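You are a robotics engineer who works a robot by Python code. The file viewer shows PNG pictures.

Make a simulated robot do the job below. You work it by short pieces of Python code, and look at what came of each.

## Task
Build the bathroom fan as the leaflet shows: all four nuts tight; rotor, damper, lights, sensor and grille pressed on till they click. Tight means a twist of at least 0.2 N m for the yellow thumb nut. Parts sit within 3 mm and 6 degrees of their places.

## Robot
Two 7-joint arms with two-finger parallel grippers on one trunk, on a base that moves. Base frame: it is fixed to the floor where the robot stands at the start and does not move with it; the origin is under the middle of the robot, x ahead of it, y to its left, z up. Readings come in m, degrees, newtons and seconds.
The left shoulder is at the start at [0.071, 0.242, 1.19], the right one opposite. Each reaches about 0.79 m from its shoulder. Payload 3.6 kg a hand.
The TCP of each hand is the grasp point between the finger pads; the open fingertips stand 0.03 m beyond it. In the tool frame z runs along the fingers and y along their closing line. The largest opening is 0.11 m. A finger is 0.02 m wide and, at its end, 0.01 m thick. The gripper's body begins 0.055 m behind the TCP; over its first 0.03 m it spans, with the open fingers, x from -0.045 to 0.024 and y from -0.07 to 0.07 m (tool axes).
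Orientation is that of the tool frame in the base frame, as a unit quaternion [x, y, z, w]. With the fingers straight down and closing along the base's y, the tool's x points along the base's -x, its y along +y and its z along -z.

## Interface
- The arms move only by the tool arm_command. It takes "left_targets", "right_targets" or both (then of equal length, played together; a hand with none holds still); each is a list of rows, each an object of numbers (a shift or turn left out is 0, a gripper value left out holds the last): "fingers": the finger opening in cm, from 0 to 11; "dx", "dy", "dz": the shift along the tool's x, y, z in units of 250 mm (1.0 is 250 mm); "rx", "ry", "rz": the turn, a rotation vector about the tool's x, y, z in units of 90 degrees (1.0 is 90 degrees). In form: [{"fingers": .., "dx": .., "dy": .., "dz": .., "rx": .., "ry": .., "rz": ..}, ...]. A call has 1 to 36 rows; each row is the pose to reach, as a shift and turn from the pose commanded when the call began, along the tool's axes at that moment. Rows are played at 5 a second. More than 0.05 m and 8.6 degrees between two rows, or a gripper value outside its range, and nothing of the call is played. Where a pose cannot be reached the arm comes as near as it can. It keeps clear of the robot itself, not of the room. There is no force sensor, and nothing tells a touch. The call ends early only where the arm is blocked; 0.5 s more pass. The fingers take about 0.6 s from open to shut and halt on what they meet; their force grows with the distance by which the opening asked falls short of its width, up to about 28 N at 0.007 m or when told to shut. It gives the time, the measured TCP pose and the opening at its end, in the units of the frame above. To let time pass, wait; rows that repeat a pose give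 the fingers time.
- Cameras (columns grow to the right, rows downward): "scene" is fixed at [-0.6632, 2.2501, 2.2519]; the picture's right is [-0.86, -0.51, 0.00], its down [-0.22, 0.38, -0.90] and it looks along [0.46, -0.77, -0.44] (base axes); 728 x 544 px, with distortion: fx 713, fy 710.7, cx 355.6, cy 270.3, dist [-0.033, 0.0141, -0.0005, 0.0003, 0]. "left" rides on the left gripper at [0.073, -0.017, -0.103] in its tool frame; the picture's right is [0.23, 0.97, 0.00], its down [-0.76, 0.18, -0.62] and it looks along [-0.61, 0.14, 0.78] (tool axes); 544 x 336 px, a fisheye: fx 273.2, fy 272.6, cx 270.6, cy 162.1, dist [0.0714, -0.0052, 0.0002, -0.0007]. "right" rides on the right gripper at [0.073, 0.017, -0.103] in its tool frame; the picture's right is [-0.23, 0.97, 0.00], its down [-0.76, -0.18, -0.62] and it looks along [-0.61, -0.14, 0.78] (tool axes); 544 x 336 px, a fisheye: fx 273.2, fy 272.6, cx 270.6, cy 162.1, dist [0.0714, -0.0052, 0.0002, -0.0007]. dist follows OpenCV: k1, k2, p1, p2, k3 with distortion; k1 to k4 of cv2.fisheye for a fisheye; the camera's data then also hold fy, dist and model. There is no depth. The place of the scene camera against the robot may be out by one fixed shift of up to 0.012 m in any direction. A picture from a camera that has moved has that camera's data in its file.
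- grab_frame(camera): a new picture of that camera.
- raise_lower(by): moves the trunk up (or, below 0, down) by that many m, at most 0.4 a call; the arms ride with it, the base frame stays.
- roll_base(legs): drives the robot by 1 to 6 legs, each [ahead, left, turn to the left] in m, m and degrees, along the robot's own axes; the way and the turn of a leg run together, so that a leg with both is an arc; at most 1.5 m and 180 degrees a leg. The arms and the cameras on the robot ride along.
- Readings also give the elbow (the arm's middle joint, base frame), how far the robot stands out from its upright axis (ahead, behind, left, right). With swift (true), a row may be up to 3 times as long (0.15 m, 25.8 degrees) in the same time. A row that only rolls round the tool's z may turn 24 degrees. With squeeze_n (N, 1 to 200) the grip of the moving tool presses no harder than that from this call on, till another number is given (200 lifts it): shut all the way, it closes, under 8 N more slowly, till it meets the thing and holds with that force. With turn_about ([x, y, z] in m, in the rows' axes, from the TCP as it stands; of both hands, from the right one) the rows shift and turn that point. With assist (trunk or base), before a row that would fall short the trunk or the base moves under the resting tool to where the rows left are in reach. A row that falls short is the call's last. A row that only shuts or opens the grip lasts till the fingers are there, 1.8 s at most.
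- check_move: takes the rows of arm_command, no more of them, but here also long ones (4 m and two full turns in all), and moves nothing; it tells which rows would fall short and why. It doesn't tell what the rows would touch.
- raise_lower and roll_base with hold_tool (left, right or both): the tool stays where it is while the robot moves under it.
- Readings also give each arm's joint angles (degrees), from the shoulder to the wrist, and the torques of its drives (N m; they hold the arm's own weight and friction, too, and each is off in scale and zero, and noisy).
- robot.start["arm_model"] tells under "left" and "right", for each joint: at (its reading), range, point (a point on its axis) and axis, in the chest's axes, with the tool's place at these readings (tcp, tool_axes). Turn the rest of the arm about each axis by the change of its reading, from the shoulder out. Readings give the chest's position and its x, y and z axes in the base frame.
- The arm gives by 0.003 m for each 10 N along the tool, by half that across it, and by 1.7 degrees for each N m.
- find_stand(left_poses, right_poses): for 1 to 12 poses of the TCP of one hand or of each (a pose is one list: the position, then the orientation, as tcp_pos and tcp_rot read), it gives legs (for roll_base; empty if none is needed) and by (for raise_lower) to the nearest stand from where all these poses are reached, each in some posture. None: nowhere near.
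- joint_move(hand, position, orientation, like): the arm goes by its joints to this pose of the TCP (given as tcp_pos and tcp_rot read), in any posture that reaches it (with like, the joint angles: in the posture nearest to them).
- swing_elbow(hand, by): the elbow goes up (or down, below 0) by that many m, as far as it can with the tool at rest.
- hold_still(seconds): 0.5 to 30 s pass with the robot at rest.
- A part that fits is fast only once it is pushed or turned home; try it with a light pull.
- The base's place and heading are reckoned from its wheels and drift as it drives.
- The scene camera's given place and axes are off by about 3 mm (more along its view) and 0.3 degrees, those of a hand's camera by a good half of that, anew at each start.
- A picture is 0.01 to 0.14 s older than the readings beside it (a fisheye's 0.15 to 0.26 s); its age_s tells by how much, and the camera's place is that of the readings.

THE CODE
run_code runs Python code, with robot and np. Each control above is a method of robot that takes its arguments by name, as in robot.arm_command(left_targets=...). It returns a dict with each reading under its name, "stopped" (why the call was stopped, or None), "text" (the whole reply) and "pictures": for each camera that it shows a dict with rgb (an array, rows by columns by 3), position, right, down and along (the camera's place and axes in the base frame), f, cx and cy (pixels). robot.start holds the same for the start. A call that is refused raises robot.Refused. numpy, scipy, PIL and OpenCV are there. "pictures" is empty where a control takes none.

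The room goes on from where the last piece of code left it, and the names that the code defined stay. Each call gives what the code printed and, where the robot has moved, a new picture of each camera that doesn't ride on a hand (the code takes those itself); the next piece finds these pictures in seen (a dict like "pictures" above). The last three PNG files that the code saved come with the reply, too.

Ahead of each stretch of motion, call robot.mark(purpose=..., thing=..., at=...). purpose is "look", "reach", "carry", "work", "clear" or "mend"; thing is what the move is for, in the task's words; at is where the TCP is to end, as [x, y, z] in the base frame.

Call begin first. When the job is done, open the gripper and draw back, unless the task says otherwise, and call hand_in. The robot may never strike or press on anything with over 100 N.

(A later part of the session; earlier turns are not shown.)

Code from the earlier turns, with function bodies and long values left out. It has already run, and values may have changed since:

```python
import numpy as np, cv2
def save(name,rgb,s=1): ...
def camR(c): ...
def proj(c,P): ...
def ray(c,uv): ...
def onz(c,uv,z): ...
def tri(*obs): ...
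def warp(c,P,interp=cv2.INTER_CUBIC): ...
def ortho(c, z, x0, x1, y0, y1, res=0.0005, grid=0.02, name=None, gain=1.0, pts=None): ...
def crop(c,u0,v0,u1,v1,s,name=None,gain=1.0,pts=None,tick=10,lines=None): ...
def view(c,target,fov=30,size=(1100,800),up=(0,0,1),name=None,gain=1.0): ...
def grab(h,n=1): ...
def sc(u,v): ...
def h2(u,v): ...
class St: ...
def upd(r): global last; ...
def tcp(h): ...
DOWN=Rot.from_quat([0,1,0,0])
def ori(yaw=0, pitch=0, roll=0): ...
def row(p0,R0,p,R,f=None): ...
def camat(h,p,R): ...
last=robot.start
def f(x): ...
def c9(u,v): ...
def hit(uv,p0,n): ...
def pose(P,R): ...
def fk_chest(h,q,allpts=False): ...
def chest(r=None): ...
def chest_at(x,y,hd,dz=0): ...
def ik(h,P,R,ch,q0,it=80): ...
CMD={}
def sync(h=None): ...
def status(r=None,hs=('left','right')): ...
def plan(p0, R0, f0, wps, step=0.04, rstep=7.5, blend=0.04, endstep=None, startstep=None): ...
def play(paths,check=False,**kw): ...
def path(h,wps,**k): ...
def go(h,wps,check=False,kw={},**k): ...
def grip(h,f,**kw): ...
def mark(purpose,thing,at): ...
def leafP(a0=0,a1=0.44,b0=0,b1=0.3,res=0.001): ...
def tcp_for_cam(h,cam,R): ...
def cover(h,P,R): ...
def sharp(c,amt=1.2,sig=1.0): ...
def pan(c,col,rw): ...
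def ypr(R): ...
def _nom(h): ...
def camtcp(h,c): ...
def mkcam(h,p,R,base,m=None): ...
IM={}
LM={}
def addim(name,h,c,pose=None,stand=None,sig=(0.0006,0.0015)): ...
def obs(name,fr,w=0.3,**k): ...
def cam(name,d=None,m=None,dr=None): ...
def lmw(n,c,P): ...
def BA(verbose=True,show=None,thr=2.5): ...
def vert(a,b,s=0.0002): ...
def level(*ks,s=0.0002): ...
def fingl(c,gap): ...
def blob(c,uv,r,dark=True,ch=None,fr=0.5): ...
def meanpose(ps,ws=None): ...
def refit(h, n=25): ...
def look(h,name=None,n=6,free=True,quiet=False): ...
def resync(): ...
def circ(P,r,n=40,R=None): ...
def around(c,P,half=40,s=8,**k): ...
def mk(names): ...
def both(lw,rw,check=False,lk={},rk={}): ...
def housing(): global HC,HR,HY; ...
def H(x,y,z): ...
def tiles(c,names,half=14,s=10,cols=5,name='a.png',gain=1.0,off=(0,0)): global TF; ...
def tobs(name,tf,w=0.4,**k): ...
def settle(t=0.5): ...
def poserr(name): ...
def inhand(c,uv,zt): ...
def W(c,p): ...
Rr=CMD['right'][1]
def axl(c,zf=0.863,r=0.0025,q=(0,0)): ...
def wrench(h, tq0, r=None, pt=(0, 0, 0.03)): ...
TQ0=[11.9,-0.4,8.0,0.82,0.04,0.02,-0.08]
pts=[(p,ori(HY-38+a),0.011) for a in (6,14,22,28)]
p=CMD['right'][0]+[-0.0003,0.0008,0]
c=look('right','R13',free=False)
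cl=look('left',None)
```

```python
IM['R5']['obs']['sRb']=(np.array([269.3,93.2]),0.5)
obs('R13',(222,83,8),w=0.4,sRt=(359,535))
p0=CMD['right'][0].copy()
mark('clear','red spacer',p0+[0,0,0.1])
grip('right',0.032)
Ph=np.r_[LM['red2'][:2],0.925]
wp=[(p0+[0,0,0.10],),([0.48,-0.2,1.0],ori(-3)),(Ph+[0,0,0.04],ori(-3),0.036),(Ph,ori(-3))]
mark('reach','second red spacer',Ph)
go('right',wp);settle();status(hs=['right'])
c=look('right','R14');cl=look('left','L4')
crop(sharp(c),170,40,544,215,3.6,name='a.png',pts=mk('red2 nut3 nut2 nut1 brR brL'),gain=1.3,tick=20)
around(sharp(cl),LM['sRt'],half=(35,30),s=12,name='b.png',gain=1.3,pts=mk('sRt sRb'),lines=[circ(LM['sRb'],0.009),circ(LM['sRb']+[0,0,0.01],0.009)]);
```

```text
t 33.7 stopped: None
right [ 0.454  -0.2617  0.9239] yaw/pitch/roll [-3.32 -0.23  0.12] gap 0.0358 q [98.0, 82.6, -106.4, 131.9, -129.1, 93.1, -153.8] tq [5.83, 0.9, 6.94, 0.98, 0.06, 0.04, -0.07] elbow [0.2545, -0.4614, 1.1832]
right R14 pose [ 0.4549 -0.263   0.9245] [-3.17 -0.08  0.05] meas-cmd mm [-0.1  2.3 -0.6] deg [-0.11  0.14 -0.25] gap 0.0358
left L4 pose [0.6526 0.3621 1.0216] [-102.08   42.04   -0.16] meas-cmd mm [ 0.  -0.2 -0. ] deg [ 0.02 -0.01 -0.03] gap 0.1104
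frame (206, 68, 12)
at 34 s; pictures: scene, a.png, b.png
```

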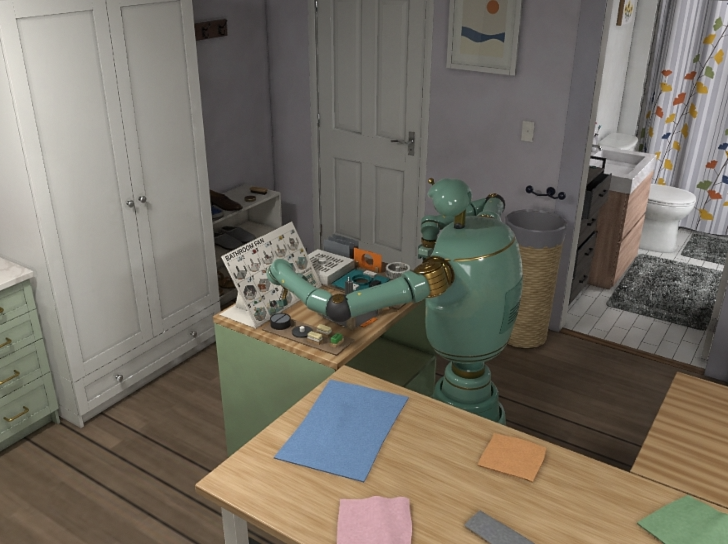

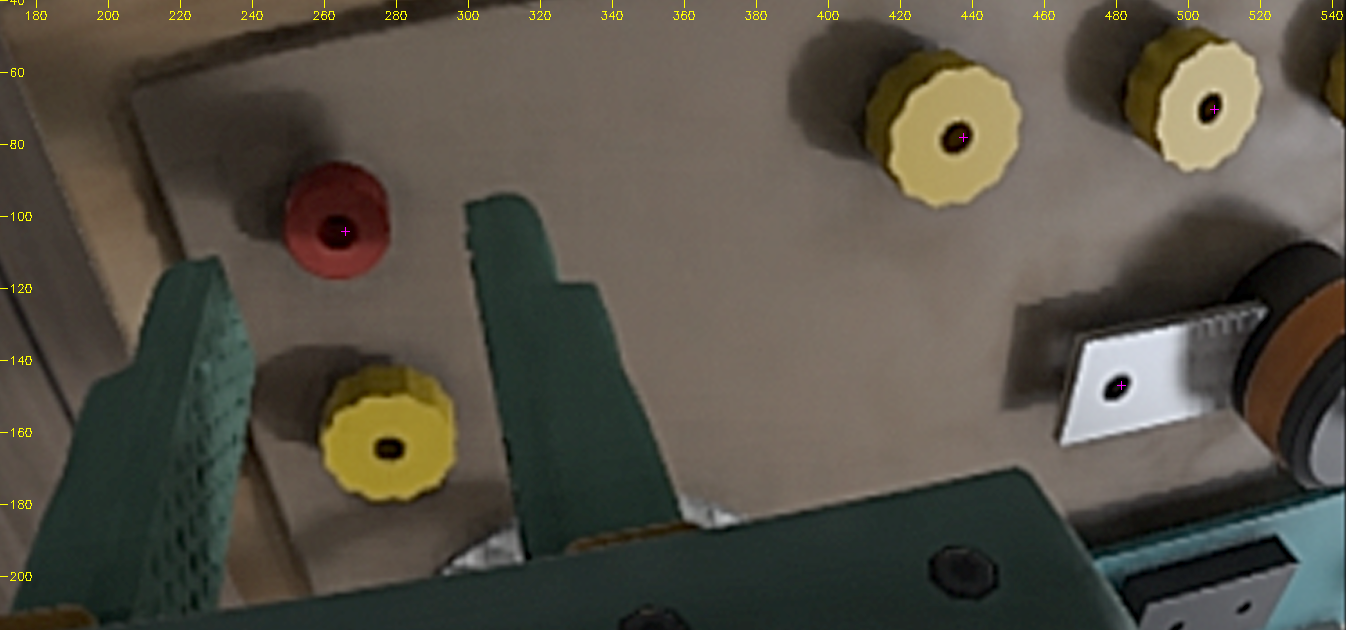

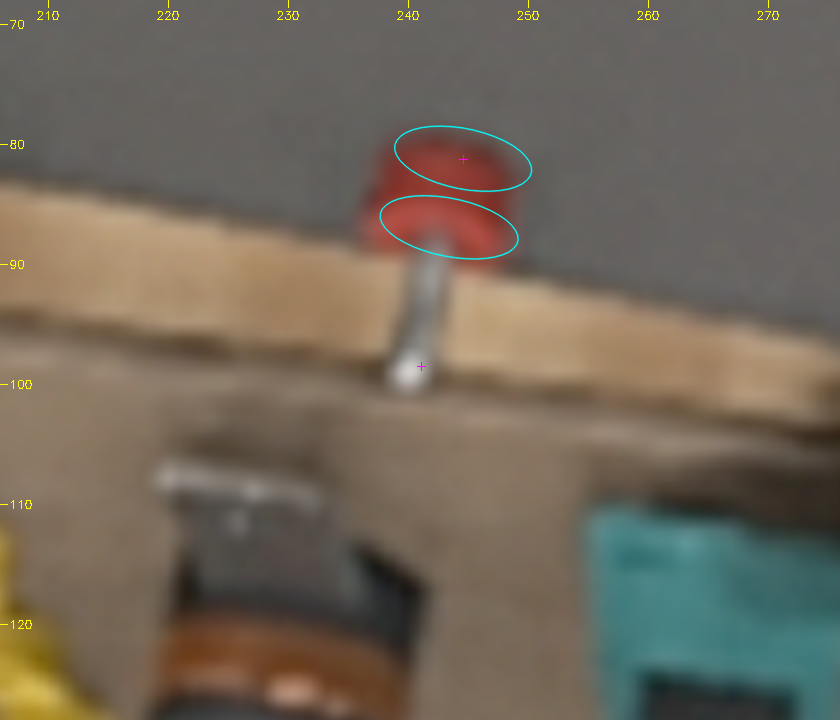

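```python
def auto(name,ks,r=8.5,ch=(1,0.5,0),w=0.4,off=(0,0),dark=True,maxd=5):
    c=cam(name)
    for k in ks.split():
        p=proj(c,LM[k]);uv=blob(c,p+np.array(off),r,ch=ch,dark=dark);d=uv-p
        print(k,np.round(uv,2),np.round(d,2))
        if np.linalg.norm(d)<maxd+np.linalg.norm(off): IM[name]['obs'][k]=(uv,w)
for n in IM: 
    if 'nut4' in IM[n]['obs']: IM[n]['obs']['old4']=IM[n]['obs'].pop('nut4')
LM['old4']=LM['nut4'].copy();LM['nut4']=onz(cam('R14'),(278,164.3),0.880)
IM['R13']['sig']=(0.0008,0.002)
auto('R14','red2 nut3 nut2 brR nut4')
BA(show=['s','red','nut','br'])
P=np.r_[LM['red2'][:2],0.8972]-poserr('R14')*[0.5,0.5,0]
print(P,poserr('R14'))
mark('reach','second red spacer',P)
go('right',[(P,None,0.032)],step=0.02)
grip('right',0.011)
settle();status(hs=['right']);c=look('right','R15')
around(sharp(c),W(c,[0,0,0.025]),half=(45,40),s=8,name='a.png',gain=1.5,pts=[(267.8,127.4)]);
```

```text
red2 [263.97 103.87] [-1.85 -0.18]
nut3 [435.58  78.22] [-1.96  0.04]
nut2 [505.95  69.96] [-1.13 -0.27]
brR [480.11 147.62] [-1.34  0.59]
nut4 [278.09 164.6 ] [0.09 0.3 ]
chi2 160.5 dof 192
left [-0.59  1.1  -1.9 ] [ 0.09 -0.04  0.04] sd [0.32 0.22 0.37]
right [-1.05  0.79  1.78] [-0.12  0.04 -0.06] sd [0.31 0.24 0.37]
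scene [ 0.23 -4.27 -7.76] [ 0.18  0.15 -0.17] sd [8.98 8.74 8.95]
drift 0 [ 1.5  -0.65] -0.02
  outlier L2 pBRt [-0.22  1.81]
brR [ 0.5284 -0.1115  0.8783] [0.5 0.4 0.6]
brL [0.5353 0.0044 0.8783] [0.4 0.5 0.6]
shaft [ 0.5319 -0.0536  0.9251] [0.6 0.6 0.8]
sRb [0.5784 0.1055 0.863 ] [0.4 0.5 0.7]
sRt [0.5784 0.1055 0.8929] [0.4 0.5 0.7]
sLb [0.6023 0.2188 0.863 ] [0.5 0.5 0.7]
sLt [0.6023 0.2188 0.8929] [0.5 0.5 0.7]
red2 [ 0.455  -0.2652  0.8739] [0.6 0.5 1.2]
red1 [ 0.4579 -0.2148  0.8739] [0.7 0.4 1.2]
nut3 [ 0.4608 -0.1578  0.88  ] [0.4 0.4 0.6]
nut2 [ 0.4641 -0.1017  0.8801] [0.4 0.5 0.6]
nut1 [ 0.4673 -0.0459  0.8801] [0.4 0.5 0.5]
nut4 [ 0.4988 -0.2684  0.8801] [0.6 0.5 0.6]
[ 0.455  -0.2661  0.8972] [ 0.      0.0017 -0.0002]
t 35.8 stopped: None
right [ 0.4541 -0.2642  0.8984] yaw/pitch/roll [-2.86  0.23  0.11] gap 0.017 q [94.2, 81.6, -107.9, 130.1, -130.9, 87.9, -151.8] tq [4.51, 1.16, 5.26, 1.48, 0.34, 0.07, -0.05] elbow [0.262, -0.4586, 1.1779]
right R15 pose [ 0.4548 -0.2654  0.8979] [-2.96  0.1   0.05] meas-cmd mm [-0.4  1.1  1. ] deg [-0.1  -0.19  0.15] gap 0.017
frame (222, 83, 8)
at 36 s; pictures: scene, a.png
```

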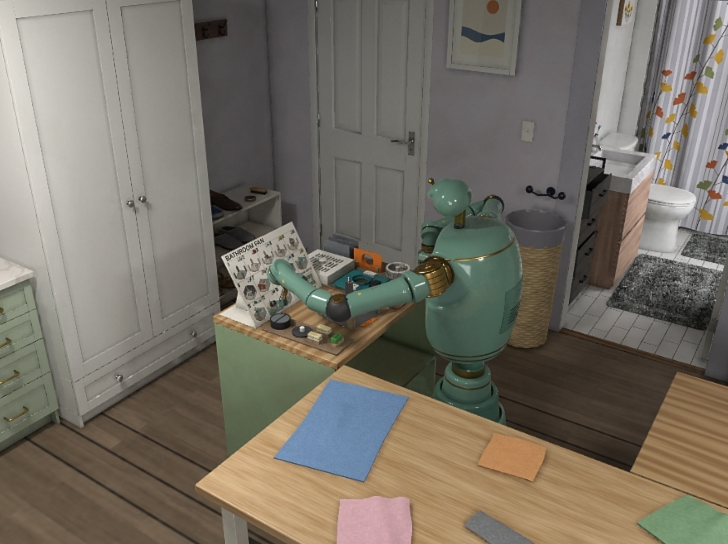

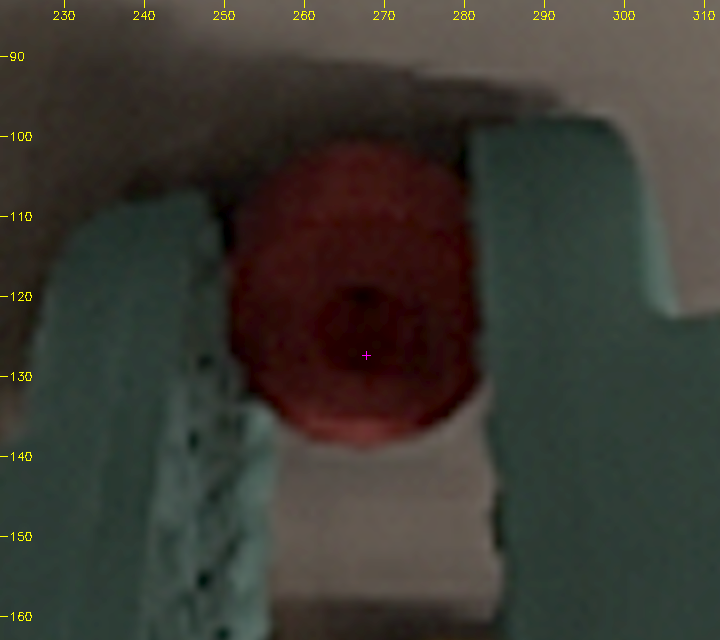

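```python
housing()
q=inhand(c,(267.3,124.2),0.0215);print(q)
p0=CMD['right'][0].copy();Rs=ori(HY+40)
Ph=LM['sLt']+[0,0,0.0355]-Rs.apply([q[0],q[1],0])
wp=[(p0+[0,0.01,0.08],),(H(-0.005,-0.17,1.0),ori(5)),(Ph+[0,0,0.055],Rs),(Ph,Rs)]
t=go('right',wp,check=True)
if 'every row' in t:
    mark('carry','second red spacer',Ph)
    go('right',wp,endstep=0.005);settle();status(hs=['right'])
    c=look('right','R16');cl=look('left','L5')
    around(sharp(c),W(c,[0,0,0.03]),half=(35,40),s=10,name='a.png',gain=1.5,pts=[(267.3,124.2),LM['sLb'],LM['sLt']],lines=axl(c,r=0.003,q=q));
    around(sharp(cl),LM['sLt'],half=(35,30),s=12,name='b.png',gain=1.3,pts=mk('sLt sLb'),lines=[circ(W(c,q),0.009),circ(W(c,q+[0,0,0.01]),0.009)]);
    save('c.png',c['rgb'],2)
```

```text
housing [0.5902 0.162  0.    ] -11.904726462097665 0.16130271807975663 0.16054314401504766
[0.0018 0.0001 0.0215]
every row is in reach
t 40.4 stopped: None
right [0.6031 0.223  0.9283] yaw/pitch/roll [28.02 -0.14  0.08] gap 0.017 q [94.3, -17.7, -100.6, 50.6, -116.1, 96.5, -168.7] tq [11.85, 0.07, 6.27, -0.13, 0.05, 0.06, -0.08] elbow [0.475, -0.0332, 1.1678]
right R16 pose [0.6038 0.2211 0.9281] [28.07 -0.02  0.05] meas-cmd mm [-0.1  2.5 -0.3] deg [-0.09 -0.01 -0.09] gap 0.017
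left L5 pose [0.6526 0.3622 1.0215] [-102.08   42.05   -0.16] meas-cmd mm [ 0.1 -0.  -0.1] deg [ 0.01 -0.   -0.03] gap 0.1104
frame (232, 79, 10)
frame (212, 31, 12)
at 40 s; pictures: scene, a.png, b.png, c.png
```

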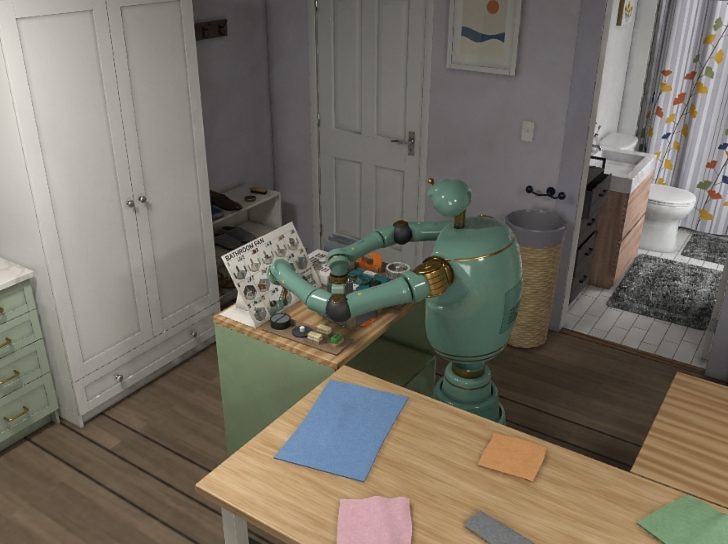

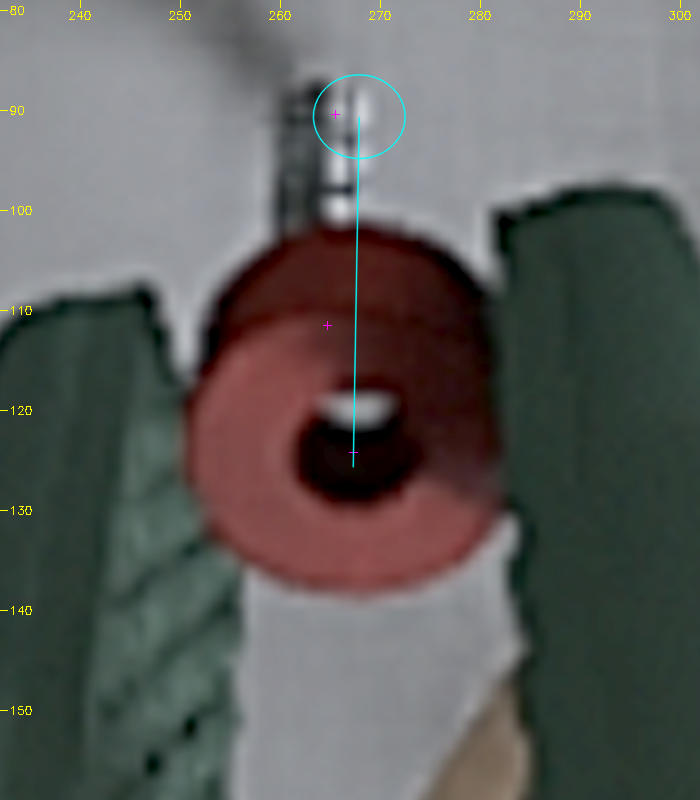

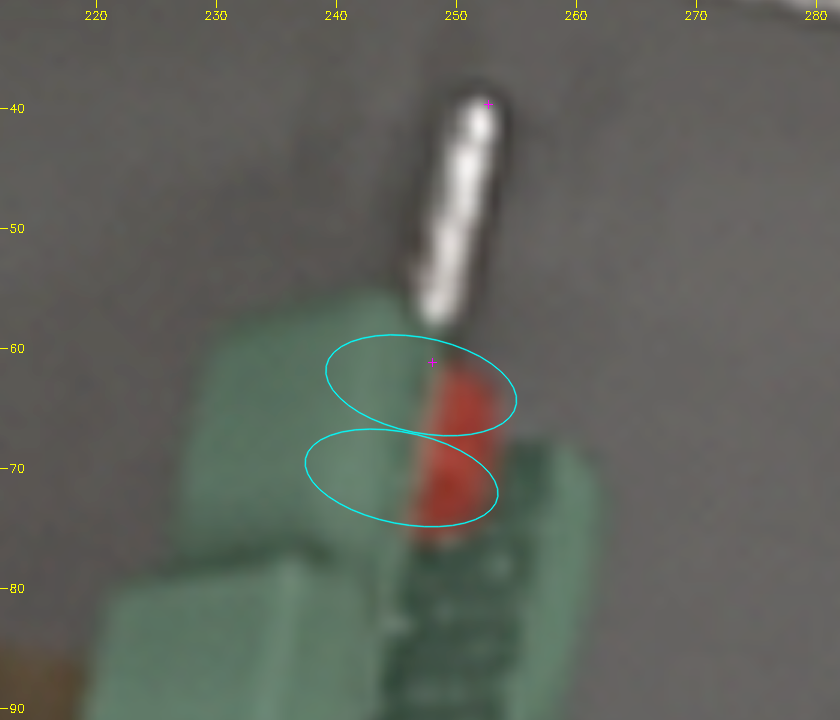

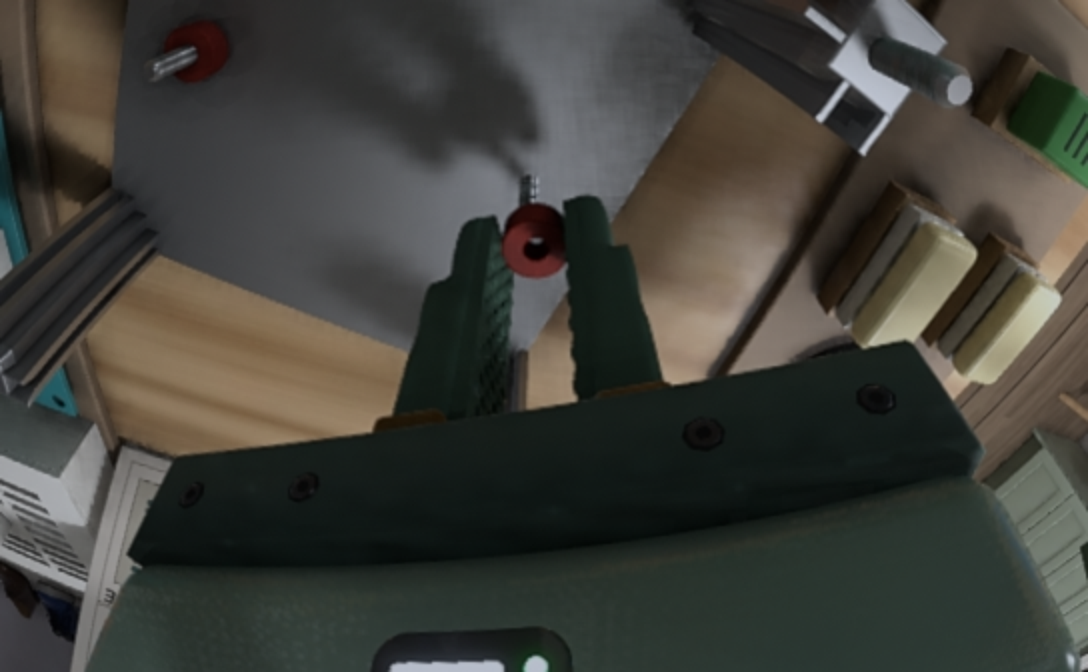

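```python
obs('R16',(232,79,10),w=0.5,sLb=(324,120))
obs('R16',(-0.25,-0.25,2),w=0.7,pFLt=(958,90),sRt=(152,72))
def spin(h,centre,q,zs,yaws,f):
    return [(np.r_[centre[:2],z]-ori(a).apply([q[0],q[1],0]),ori(a),f) for z,a in zip(zs,yaws)]
p,Rr=CMD['right'];cen=p+Rr.apply([q[0]-0.0003,q[1]-0.0026,0])
pts=spin('right',cen,q,[0.9275,0.926,0.924,0.922,0.9205,0.9195,0.919],HY+np.array([40,38,34,28,21,14,10]),0.011)
mark('carry','second red spacer',np.r_[pts[-1][0][:2],0.894])
play({'right':pts});settle();status(hs=['right'])
c=look('right','R17',free=False)
around(sharp(c),W(c,[0,0,0.03]),half=(35,40),s=10,name='a.png',gain=1.5,pts=[(267.3,124.2),LM['sLb'],LM['sLt']],lines=axl(c,r=0.003,q=q));
```

```text
t 42.7 stopped: None
right [0.6047 0.2182 0.9209] yaw/pitch/roll [-2.29 -0.   -0.  ] gap 0.017 q [92.5, -16.8, -99.3, 51.1, -118.7, 96.6, -138.6] tq [12.43, 1.05, 5.56, -0.77, -0.48, -0.12, -0.12] elbow [0.4729, -0.0372, 1.1563]
right R17 pose [0.6051 0.2176 0.9203] [-2.26 -0.02 -0.02] meas-cmd mm [-0.3  0.7  1.3] deg [ 0.02  0.02 -0.36] gap 0.017
frame (232, 79, 10)
at 43 s; pictures: scene, a.png
```

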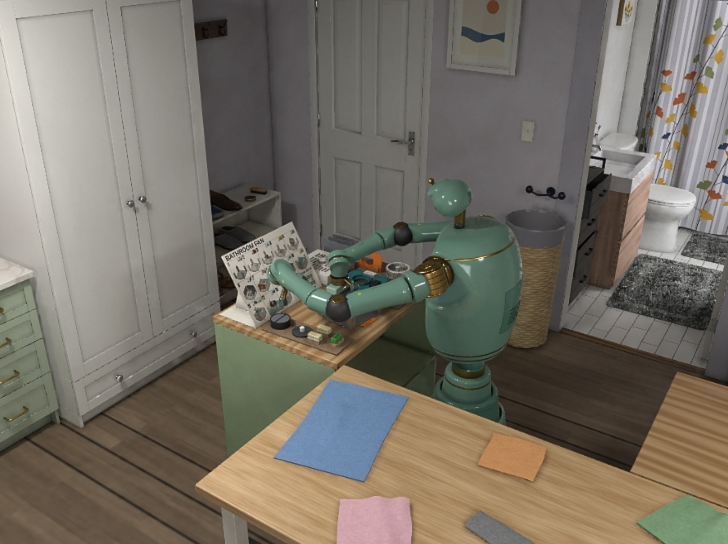

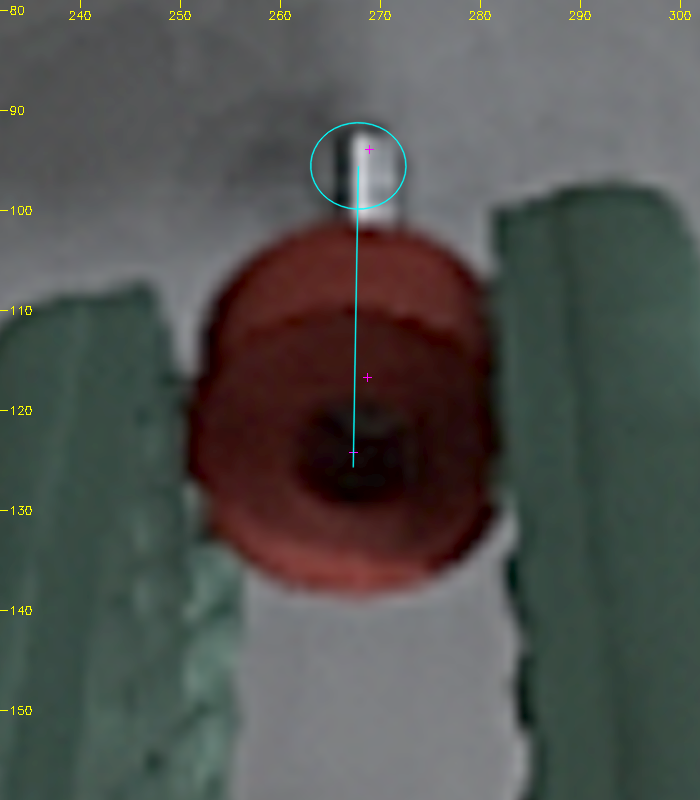

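```python
print(wrench('right',[11.85,0.07,6.27,-0.13,0.05,0.06,-0.08]))
cen=cen+[-0.0003,0.0009,0]
pts=spin('right',cen,q,[0.916,0.910,0.903,0.897,0.894],HY+np.array([13,17,21,24,25]),0.011)
play({'right':pts});settle();status(hs=['right'])
c=look('right','R18',free=False)
around(sharp(c),W(c,[0,0,0.025]),half=(45,40),s=8,name='a.png',gain=1.5,pts=[(267.3,124.2),LM['sLb'],LM['sLt']]);
# the motor, for the next grasp
c3=cam('R3');m=(LM['brR']+LM['brL'])/2;print(m,LM['shaft'])
L=[circ(np.r_[m[:2],z],0.021) for z in(0.866,0.906)]
a=around(sharp(c3),np.r_[m[:2],0.895],half=(50,48),s=7,gain=1.5,lines=L)
b=around(sharp(cam('L4')),np.r_[m[:2],0.895],half=(24,24),s=14,gain=1.5,lines=L)
save('b.png',np.hstack([a,b]))
```

```text
[-2.1283  1.0813  0.5205]
t 44.7 stopped: None
right [0.6063 0.2194 0.8955] yaw/pitch/roll [13.1   0.01 -0.11] gap 0.017 q [90.3, -18.0, -101.8, 48.6, -117.3, 93.2, -153.6] tq [11.63, -0.26, 5.57, -0.26, -0.22, -0.18, -0.06] elbow [0.47, -0.0276, 1.1462]
right R18 pose [0.6063 0.2189 0.8949] [13.16  0.02 -0.08] meas-cmd mm [1.1 0.7 0.9] deg [0.08 0.   0.07] gap 0.017
frame (222, 83, 8)
[ 0.5318 -0.0536  0.8783] [ 0.5319 -0.0536  0.9251]
frame (442, 126, 7)
frame (206, 103, 14)
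at 45 s; pictures: scene, a.png, b.png
```

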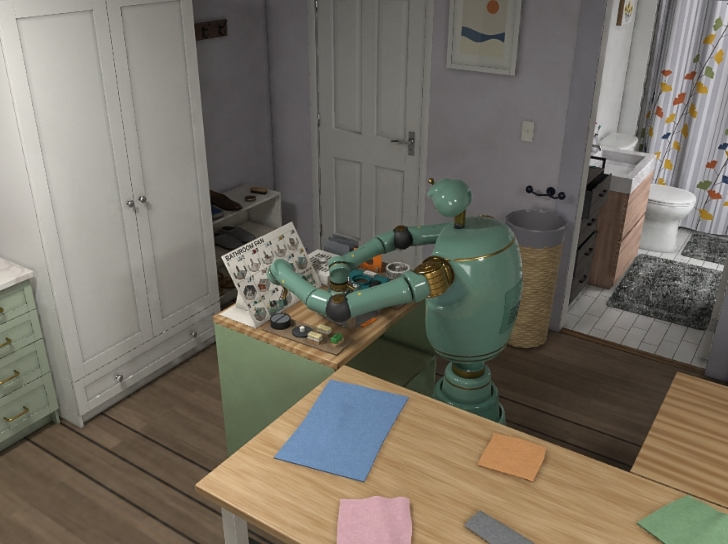

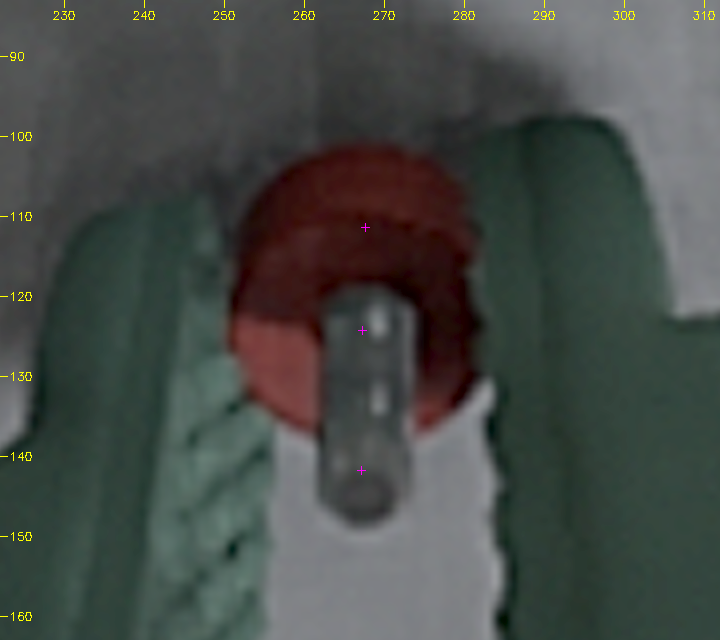

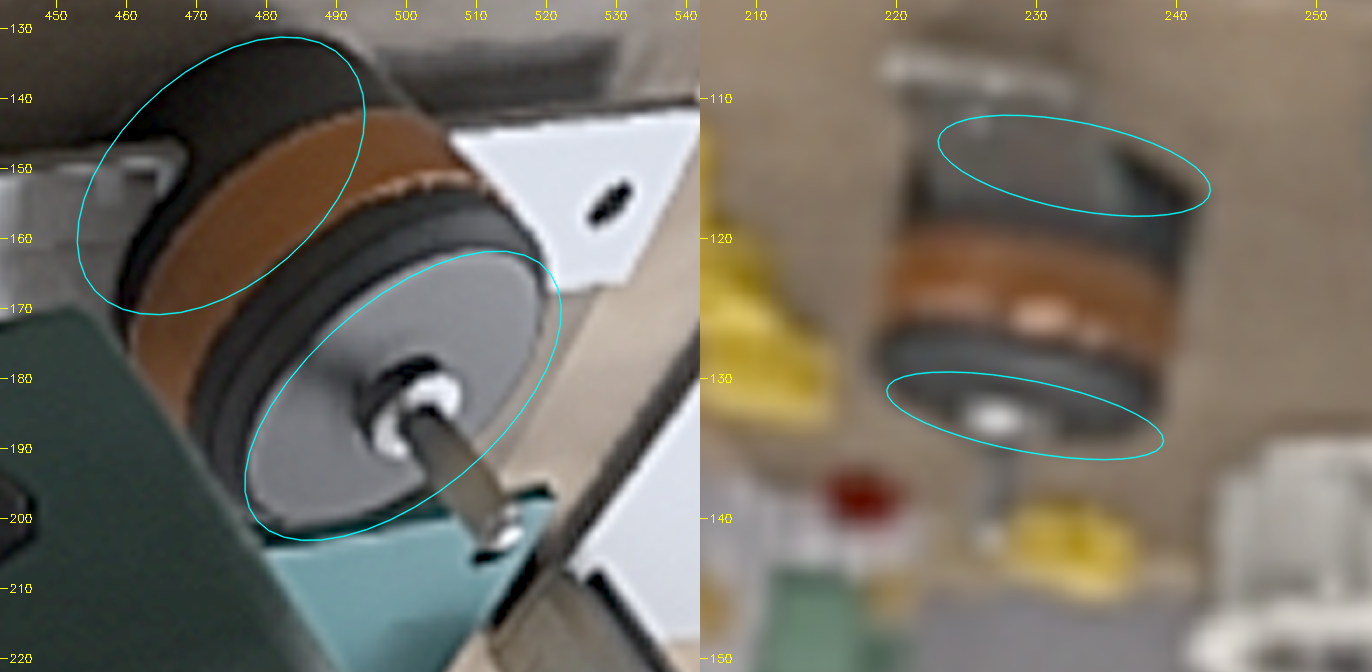

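```python
obs('R18',(222,83,8),w=0.4,sLt=(363,496));IM['R18']['sig']=(0.0008,0.002)
p0=CMD['right'][0].copy()
mark('clear','second red spacer',p0+[0,0,0.1])
grip('right',0.032)
d=LM['brL']-LM['brR'];my=np.degrees(np.arctan2(-d[0],d[1]));print(my)
Ph=np.r_[m[:2],0.945]
wp=[(p0+[0,0,0.10],),(H(-0.005,-0.12,1.0),ori(0),0.06),(Ph+[0,0,0.05],ori(my),0.066),(Ph,ori(my))]
mark('reach','motor',Ph)
go('right',wp);settle();status(hs=['right'])
c=look('right','R19');cl=look('left','L6')
crop(sharp(c),130,0,544,215,3.3,name='a.png',pts=mk('nut3 nut2 nut1 brR brL shaft'),gain=1.3,tick=20)
crop(sharp(cl),200,20,300,120,8,name='b.png',pts=mk('sRt sRb sLt sLb'),gain=1.3)
```

```text
-3.4288298448962693
t 49.1 stopped: None
right [ 0.5299 -0.0517  0.9452] yaw/pitch/roll [-3.32 -0.12 -0.11] gap 0.0658 q [96.9, 38.6, -99.1, 117.0, -125.2, 97.9, -127.4] tq [10.21, 0.67, 7.75, 0.6, 0.05, 0.05, -0.1] elbow [0.4469, -0.3276, 1.1794]
right R19 pose [ 0.5309 -0.0526  0.945 ] [-3.38 -0.05 -0.07] meas-cmd mm [-1.4  1.5 -0.1] deg [0.12 0.08 0.07] gap 0.0658
left L6 pose [0.6526 0.3622 1.0213] [-102.08   42.04   -0.16] meas-cmd mm [ 0.  -0.1 -0.5] deg [ 0.01 -0.   -0.03] gap 0.1104
at 49 s; pictures: scene, a.png, b.png
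```

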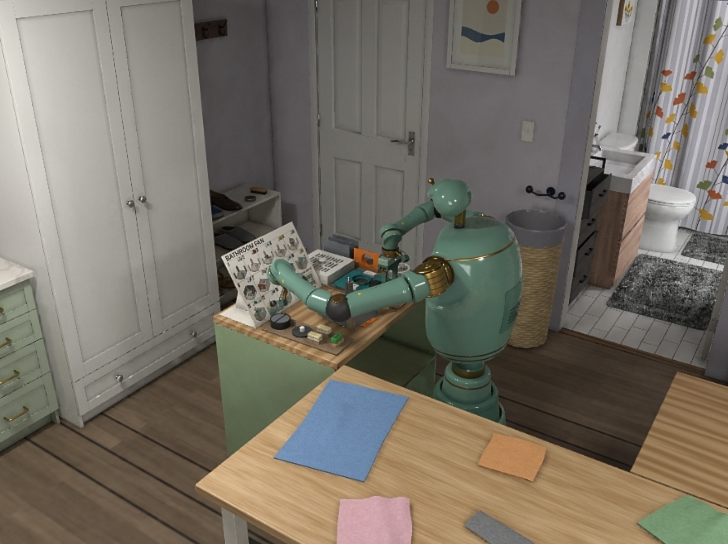

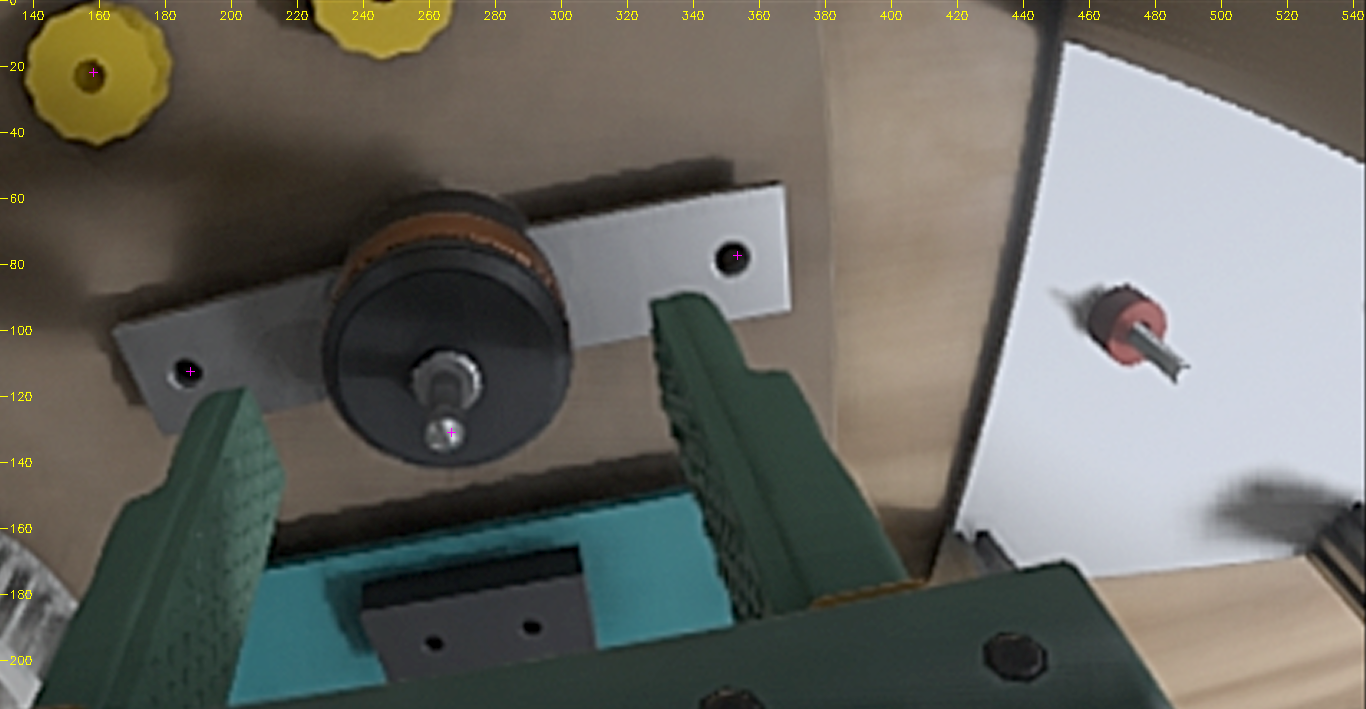

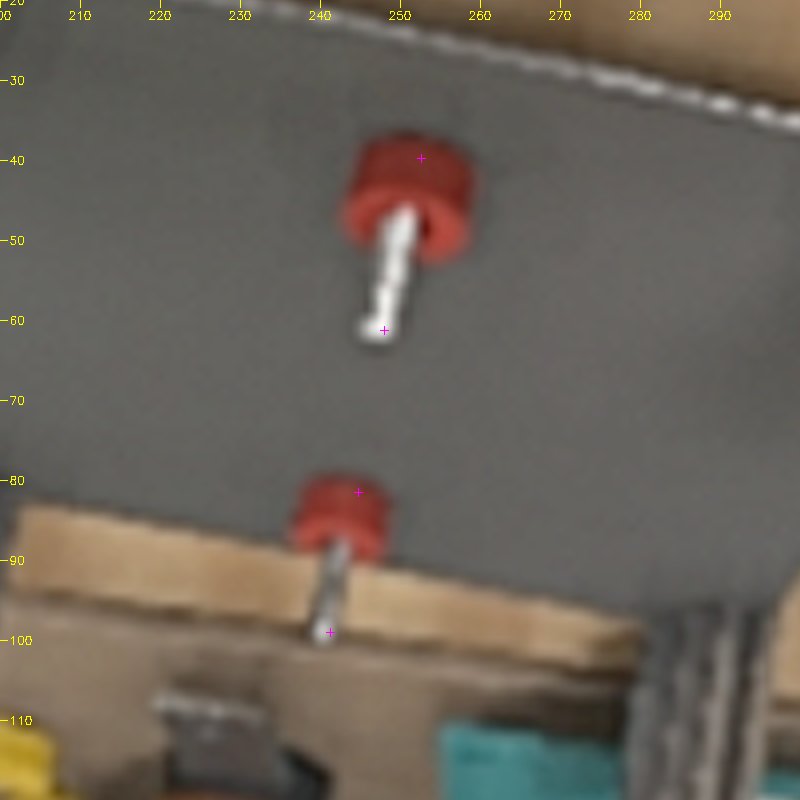

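```python
auto('R19','nut2 brL');auto('R19','dR dL',r=5,ch=(1,1,1))
obs('R19',(130,0,3.3),w=0.5,shaft=(444,434),brR=(186,374),sRt=(1181,373,0.8))
BA(show=['s','br','pFL'])
m=(LM['brR']+LM['brL'])/2
P=np.r_[m[:2],0.912]-poserr('R19')*[0.6,0.6,0];print(P,poserr('R19'))
mark('reach','motor',P)
go('right',[(P,None,0.058)],step=0.02)
grip('right',0.034)
settle();status(hs=['right']);c=look('right','R20')
L=[circ(LM[k],0.00375) for k in('brR','brL')]
crop(sharp(c),140,70,390,200,5.5,name='a.png',lines=L,pts=mk('shaft'),gain=1.3)
```

```text
nut2 [157.2   23.24] [-1.05  1.39]
brL [351.71  78.27] [-1.56  0.86]
dR [261.6  194.81] [-1.03  0.26]
dL [291.09 189.96] [-0.91  0.2 ]
chi2 174.6 dof 214
left [-0.51  1.04 -2.  ] [ 0.08 -0.05  0.06] sd [0.31 0.22 0.36]
right [-1.03  0.99  1.71] [-0.08  0.05 -0.  ] sd [0.29 0.22 0.36]
scene [-0.63 -4.03 -6.89] [ 0.2   0.14 -0.17] sd [8.93 8.68 8.94]
drift 0 [ 1.74 -0.74] -0.02
  outlier R1 sLt [1.27 0.66]
  outlier L2 pBRt [-0.23  1.71]
brR [ 0.5284 -0.1119  0.8782] [0.4 0.4 0.5]
brL [0.5355 0.0039 0.8782] [0.4 0.4 0.5]
shaft [ 0.5319 -0.0541  0.9249] [0.5 0.4 0.7]
sRb [0.5786 0.1053 0.8628] [0.4 0.4 0.6]
sRt [0.5787 0.1053 0.8926] [0.4 0.4 0.5]
sLb [0.6028 0.2186 0.8628] [0.4 0.4 0.6]
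sLt [0.6027 0.2186 0.8926] [0.4 0.4 0.5]
pFLb [0.5283 0.2559 0.9487] [0.5 0.6 0.7]
pFLt [0.5282 0.2558 0.9709] [0.4 0.6 0.5]
[ 0.5325 -0.0548  0.912 ] [-0.0009  0.0013  0.    ]
t 51.7 stopped: None
right [ 0.533  -0.0532  0.9132] yaw/pitch/roll [-3.32 -0.01 -0.23] gap 0.0456 q [93.3, 38.3, -101.0, 115.4, -128.0, 94.3, -126.5] tq [9.42, 2.03, 6.73, 1.04, 0.15, 0.23, -0.08] elbow [0.4478, -0.3248, 1.1614]
right R20 pose [ 0.5326 -0.0543  0.9123] [-3.39 -0.01 -0.11] meas-cmd mm [0.2 0.7 0.5] deg [ 0.17 -0.02  0.04] gap 0.0456
at 52 s; pictures: scene, a.png
```

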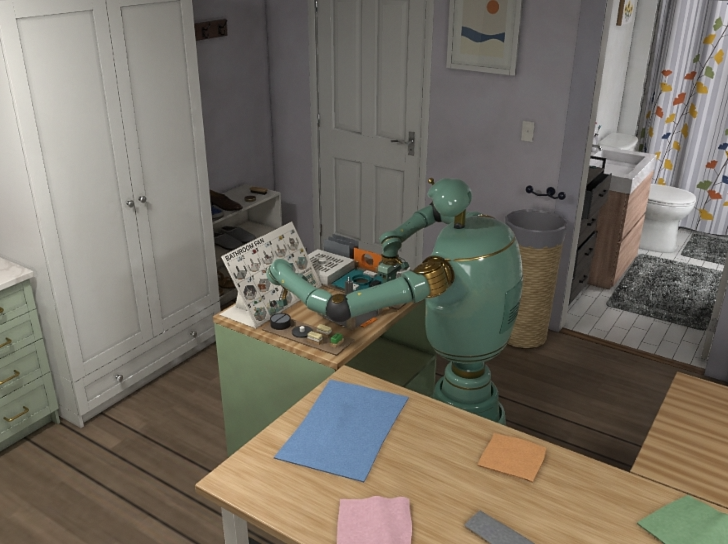

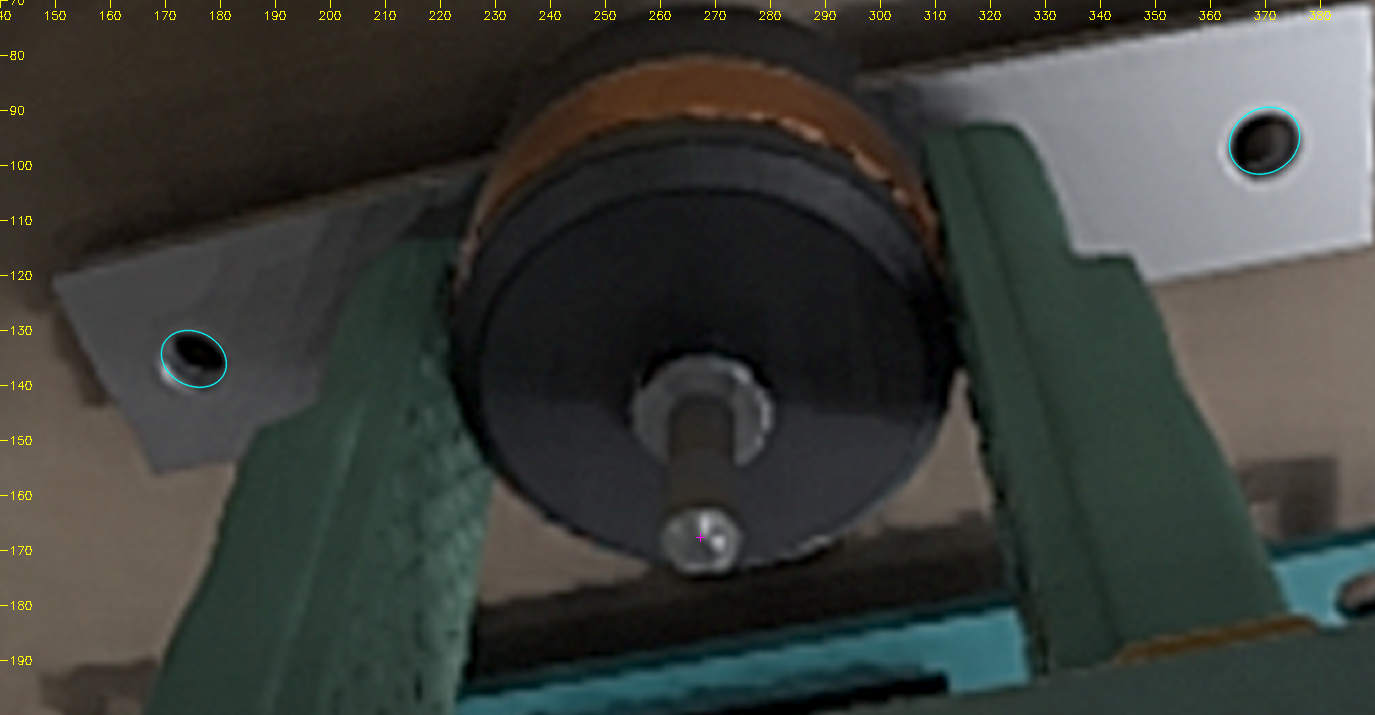

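```python
zb=0.9123-0.8782
qR=inhand(c,(175.0,135.9),zb);qL=inhand(c,(369.6,96.4),zb);print(qR,qL,np.linalg.norm(qL-qR),np.linalg.norm(LM['sLt']-LM['sRt']))
def fit2(qs,Ps):
    # tool pose (fingers down) that lays the tool-frame points qs over the points Ps
    A=DOWN.apply(np.array(qs));B=np.array(Ps);a=A-A.mean(0);b=B-B.mean(0)
    yaw=np.degrees(np.arctan2((a[:,0]*b[:,1]-a[:,1]*b[:,0]).sum(),(a[:,:2]*b[:,:2]).sum()))
    return B.mean(0)-ori(yaw).apply(np.mean(qs,0)),yaw
housing()
Ph,yw=fit2([qR,qL],mk('sRt sLt'));Ph[2]=0.934;print(Ph,yw)
p0=CMD['right'][0].copy()
wp=[(p0+[0.005,0,0.06],),(H(0,-0.15,0.995),ori(yw)),(Ph+[0,0,0.05],),(Ph,)]
t=go('right',wp,check=True)
if 'every row' in t:
    mark('carry','motor',Ph)
    go('right',wp,endstep=0.005);settle();status(hs=['right'])
    c=look('right','R21');cl=look('left','L7')
    L=[circ(W(c,q),0.004) for q in(qR,qL)]+[[W(c,q),W(c,q+[0,0,0.03])] for q in(qR,qL)]
    crop(sharp(c),140,55,400,165,5.3,name='a.png',lines=L,pts=mk('sRt sLt')+[LM[k]+[0,0,0.01] for k in('sRb','sLb')],gain=1.3)
    crop(sharp(cl),200,20,300,130,8,name='b.png',pts=mk('sRt sRb sLt sLb'),gain=1.3,lines=L)
```

```text
[ 0.0003 -0.0582  0.0341] [0.0001 0.058  0.0341] 0.11621242316083173 0.11583066650594287
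housing [0.5904 0.1613 0.    ] -11.845496819254135 0.16133208395696133 0.16008654321200327
[0.5909 0.1619 0.934 ] -11.931423882618109
every row is in reach
t 55.4 stopped: None
right [0.5916 0.1639 0.9349] yaw/pitch/roll [-12.06   0.2   -0.25] gap 0.0456 q [93.6, -3.1, -96.2, 72.8, -123.3, 99.5, -122.1] tq [12.85, -0.34, 8.82, 0.47, 0.04, 0.02, -0.07] elbow [0.4937, -0.1114, 1.1588]
right R21 pose [0.5912 0.1626 0.9346] [-11.98   0.09  -0.14] meas-cmd mm [0.5 1.1 0.7] deg [ 0.19 -0.19 -0.08] gap 0.0456
left L7 pose [0.6527 0.3622 1.0212] [-102.07   42.04   -0.2 ] meas-cmd mm [ 0.2  0.  -0.6] deg [ 0.02 -0.05  0.04] gap 0.1104
at 55 s; pictures: scene, a.png, b.png
```

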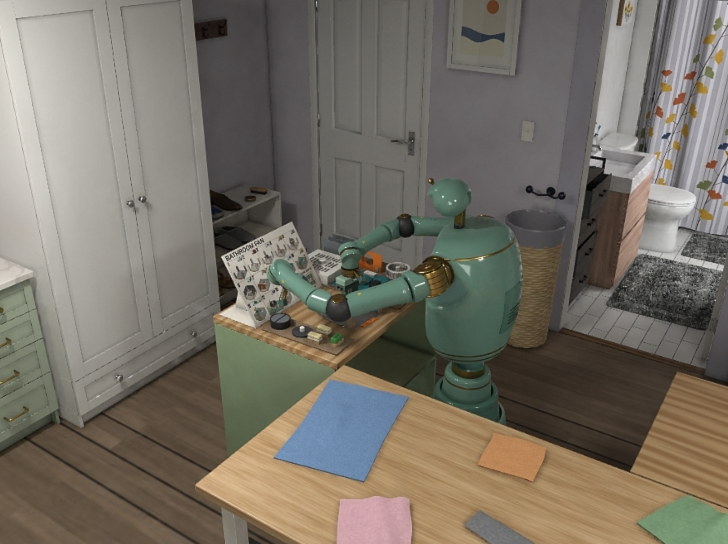

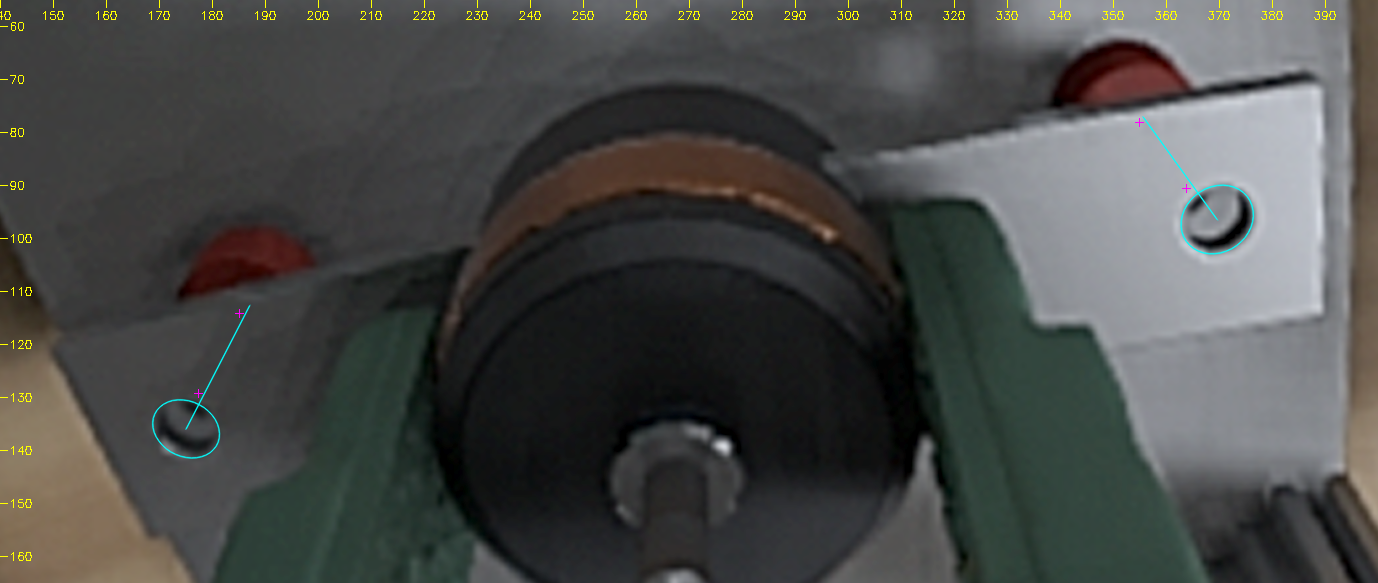

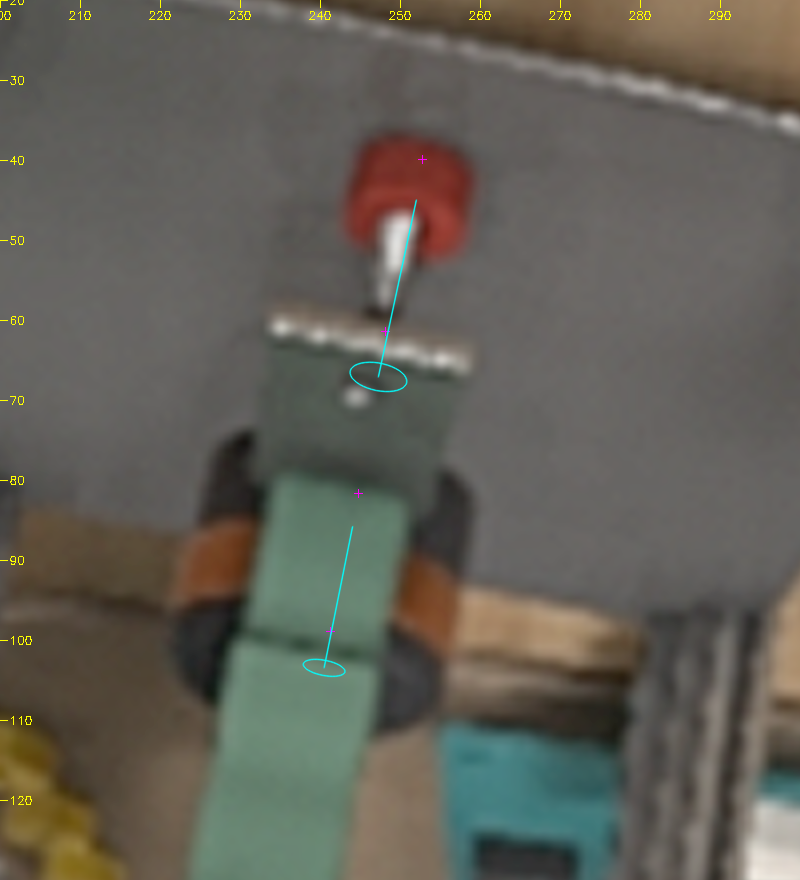

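```python
ims=[]
for k in('sRb','sLb'):
    L=[circ(LM[k],0.009),circ(LM[k]+[0,0,0.01],0.009)]
    ims.append(around(sharp(c),LM[k]+[0,0,0.01],half=(24,24),s=14,gain=1.6,lines=L))
save('a.png',np.hstack(ims))
for k,q in(('sRt',qR),('sLt',qL)): print(c['tR'].inv().apply(LM[k]-W(c,q)))
```

```text
frame (161, 90, 14)
frame (330, 53, 14)
[ 0.0002 -0.0006  0.0077]
[ 0.0003 -0.001   0.008 ]
at 55 s; pictures: a.png
```

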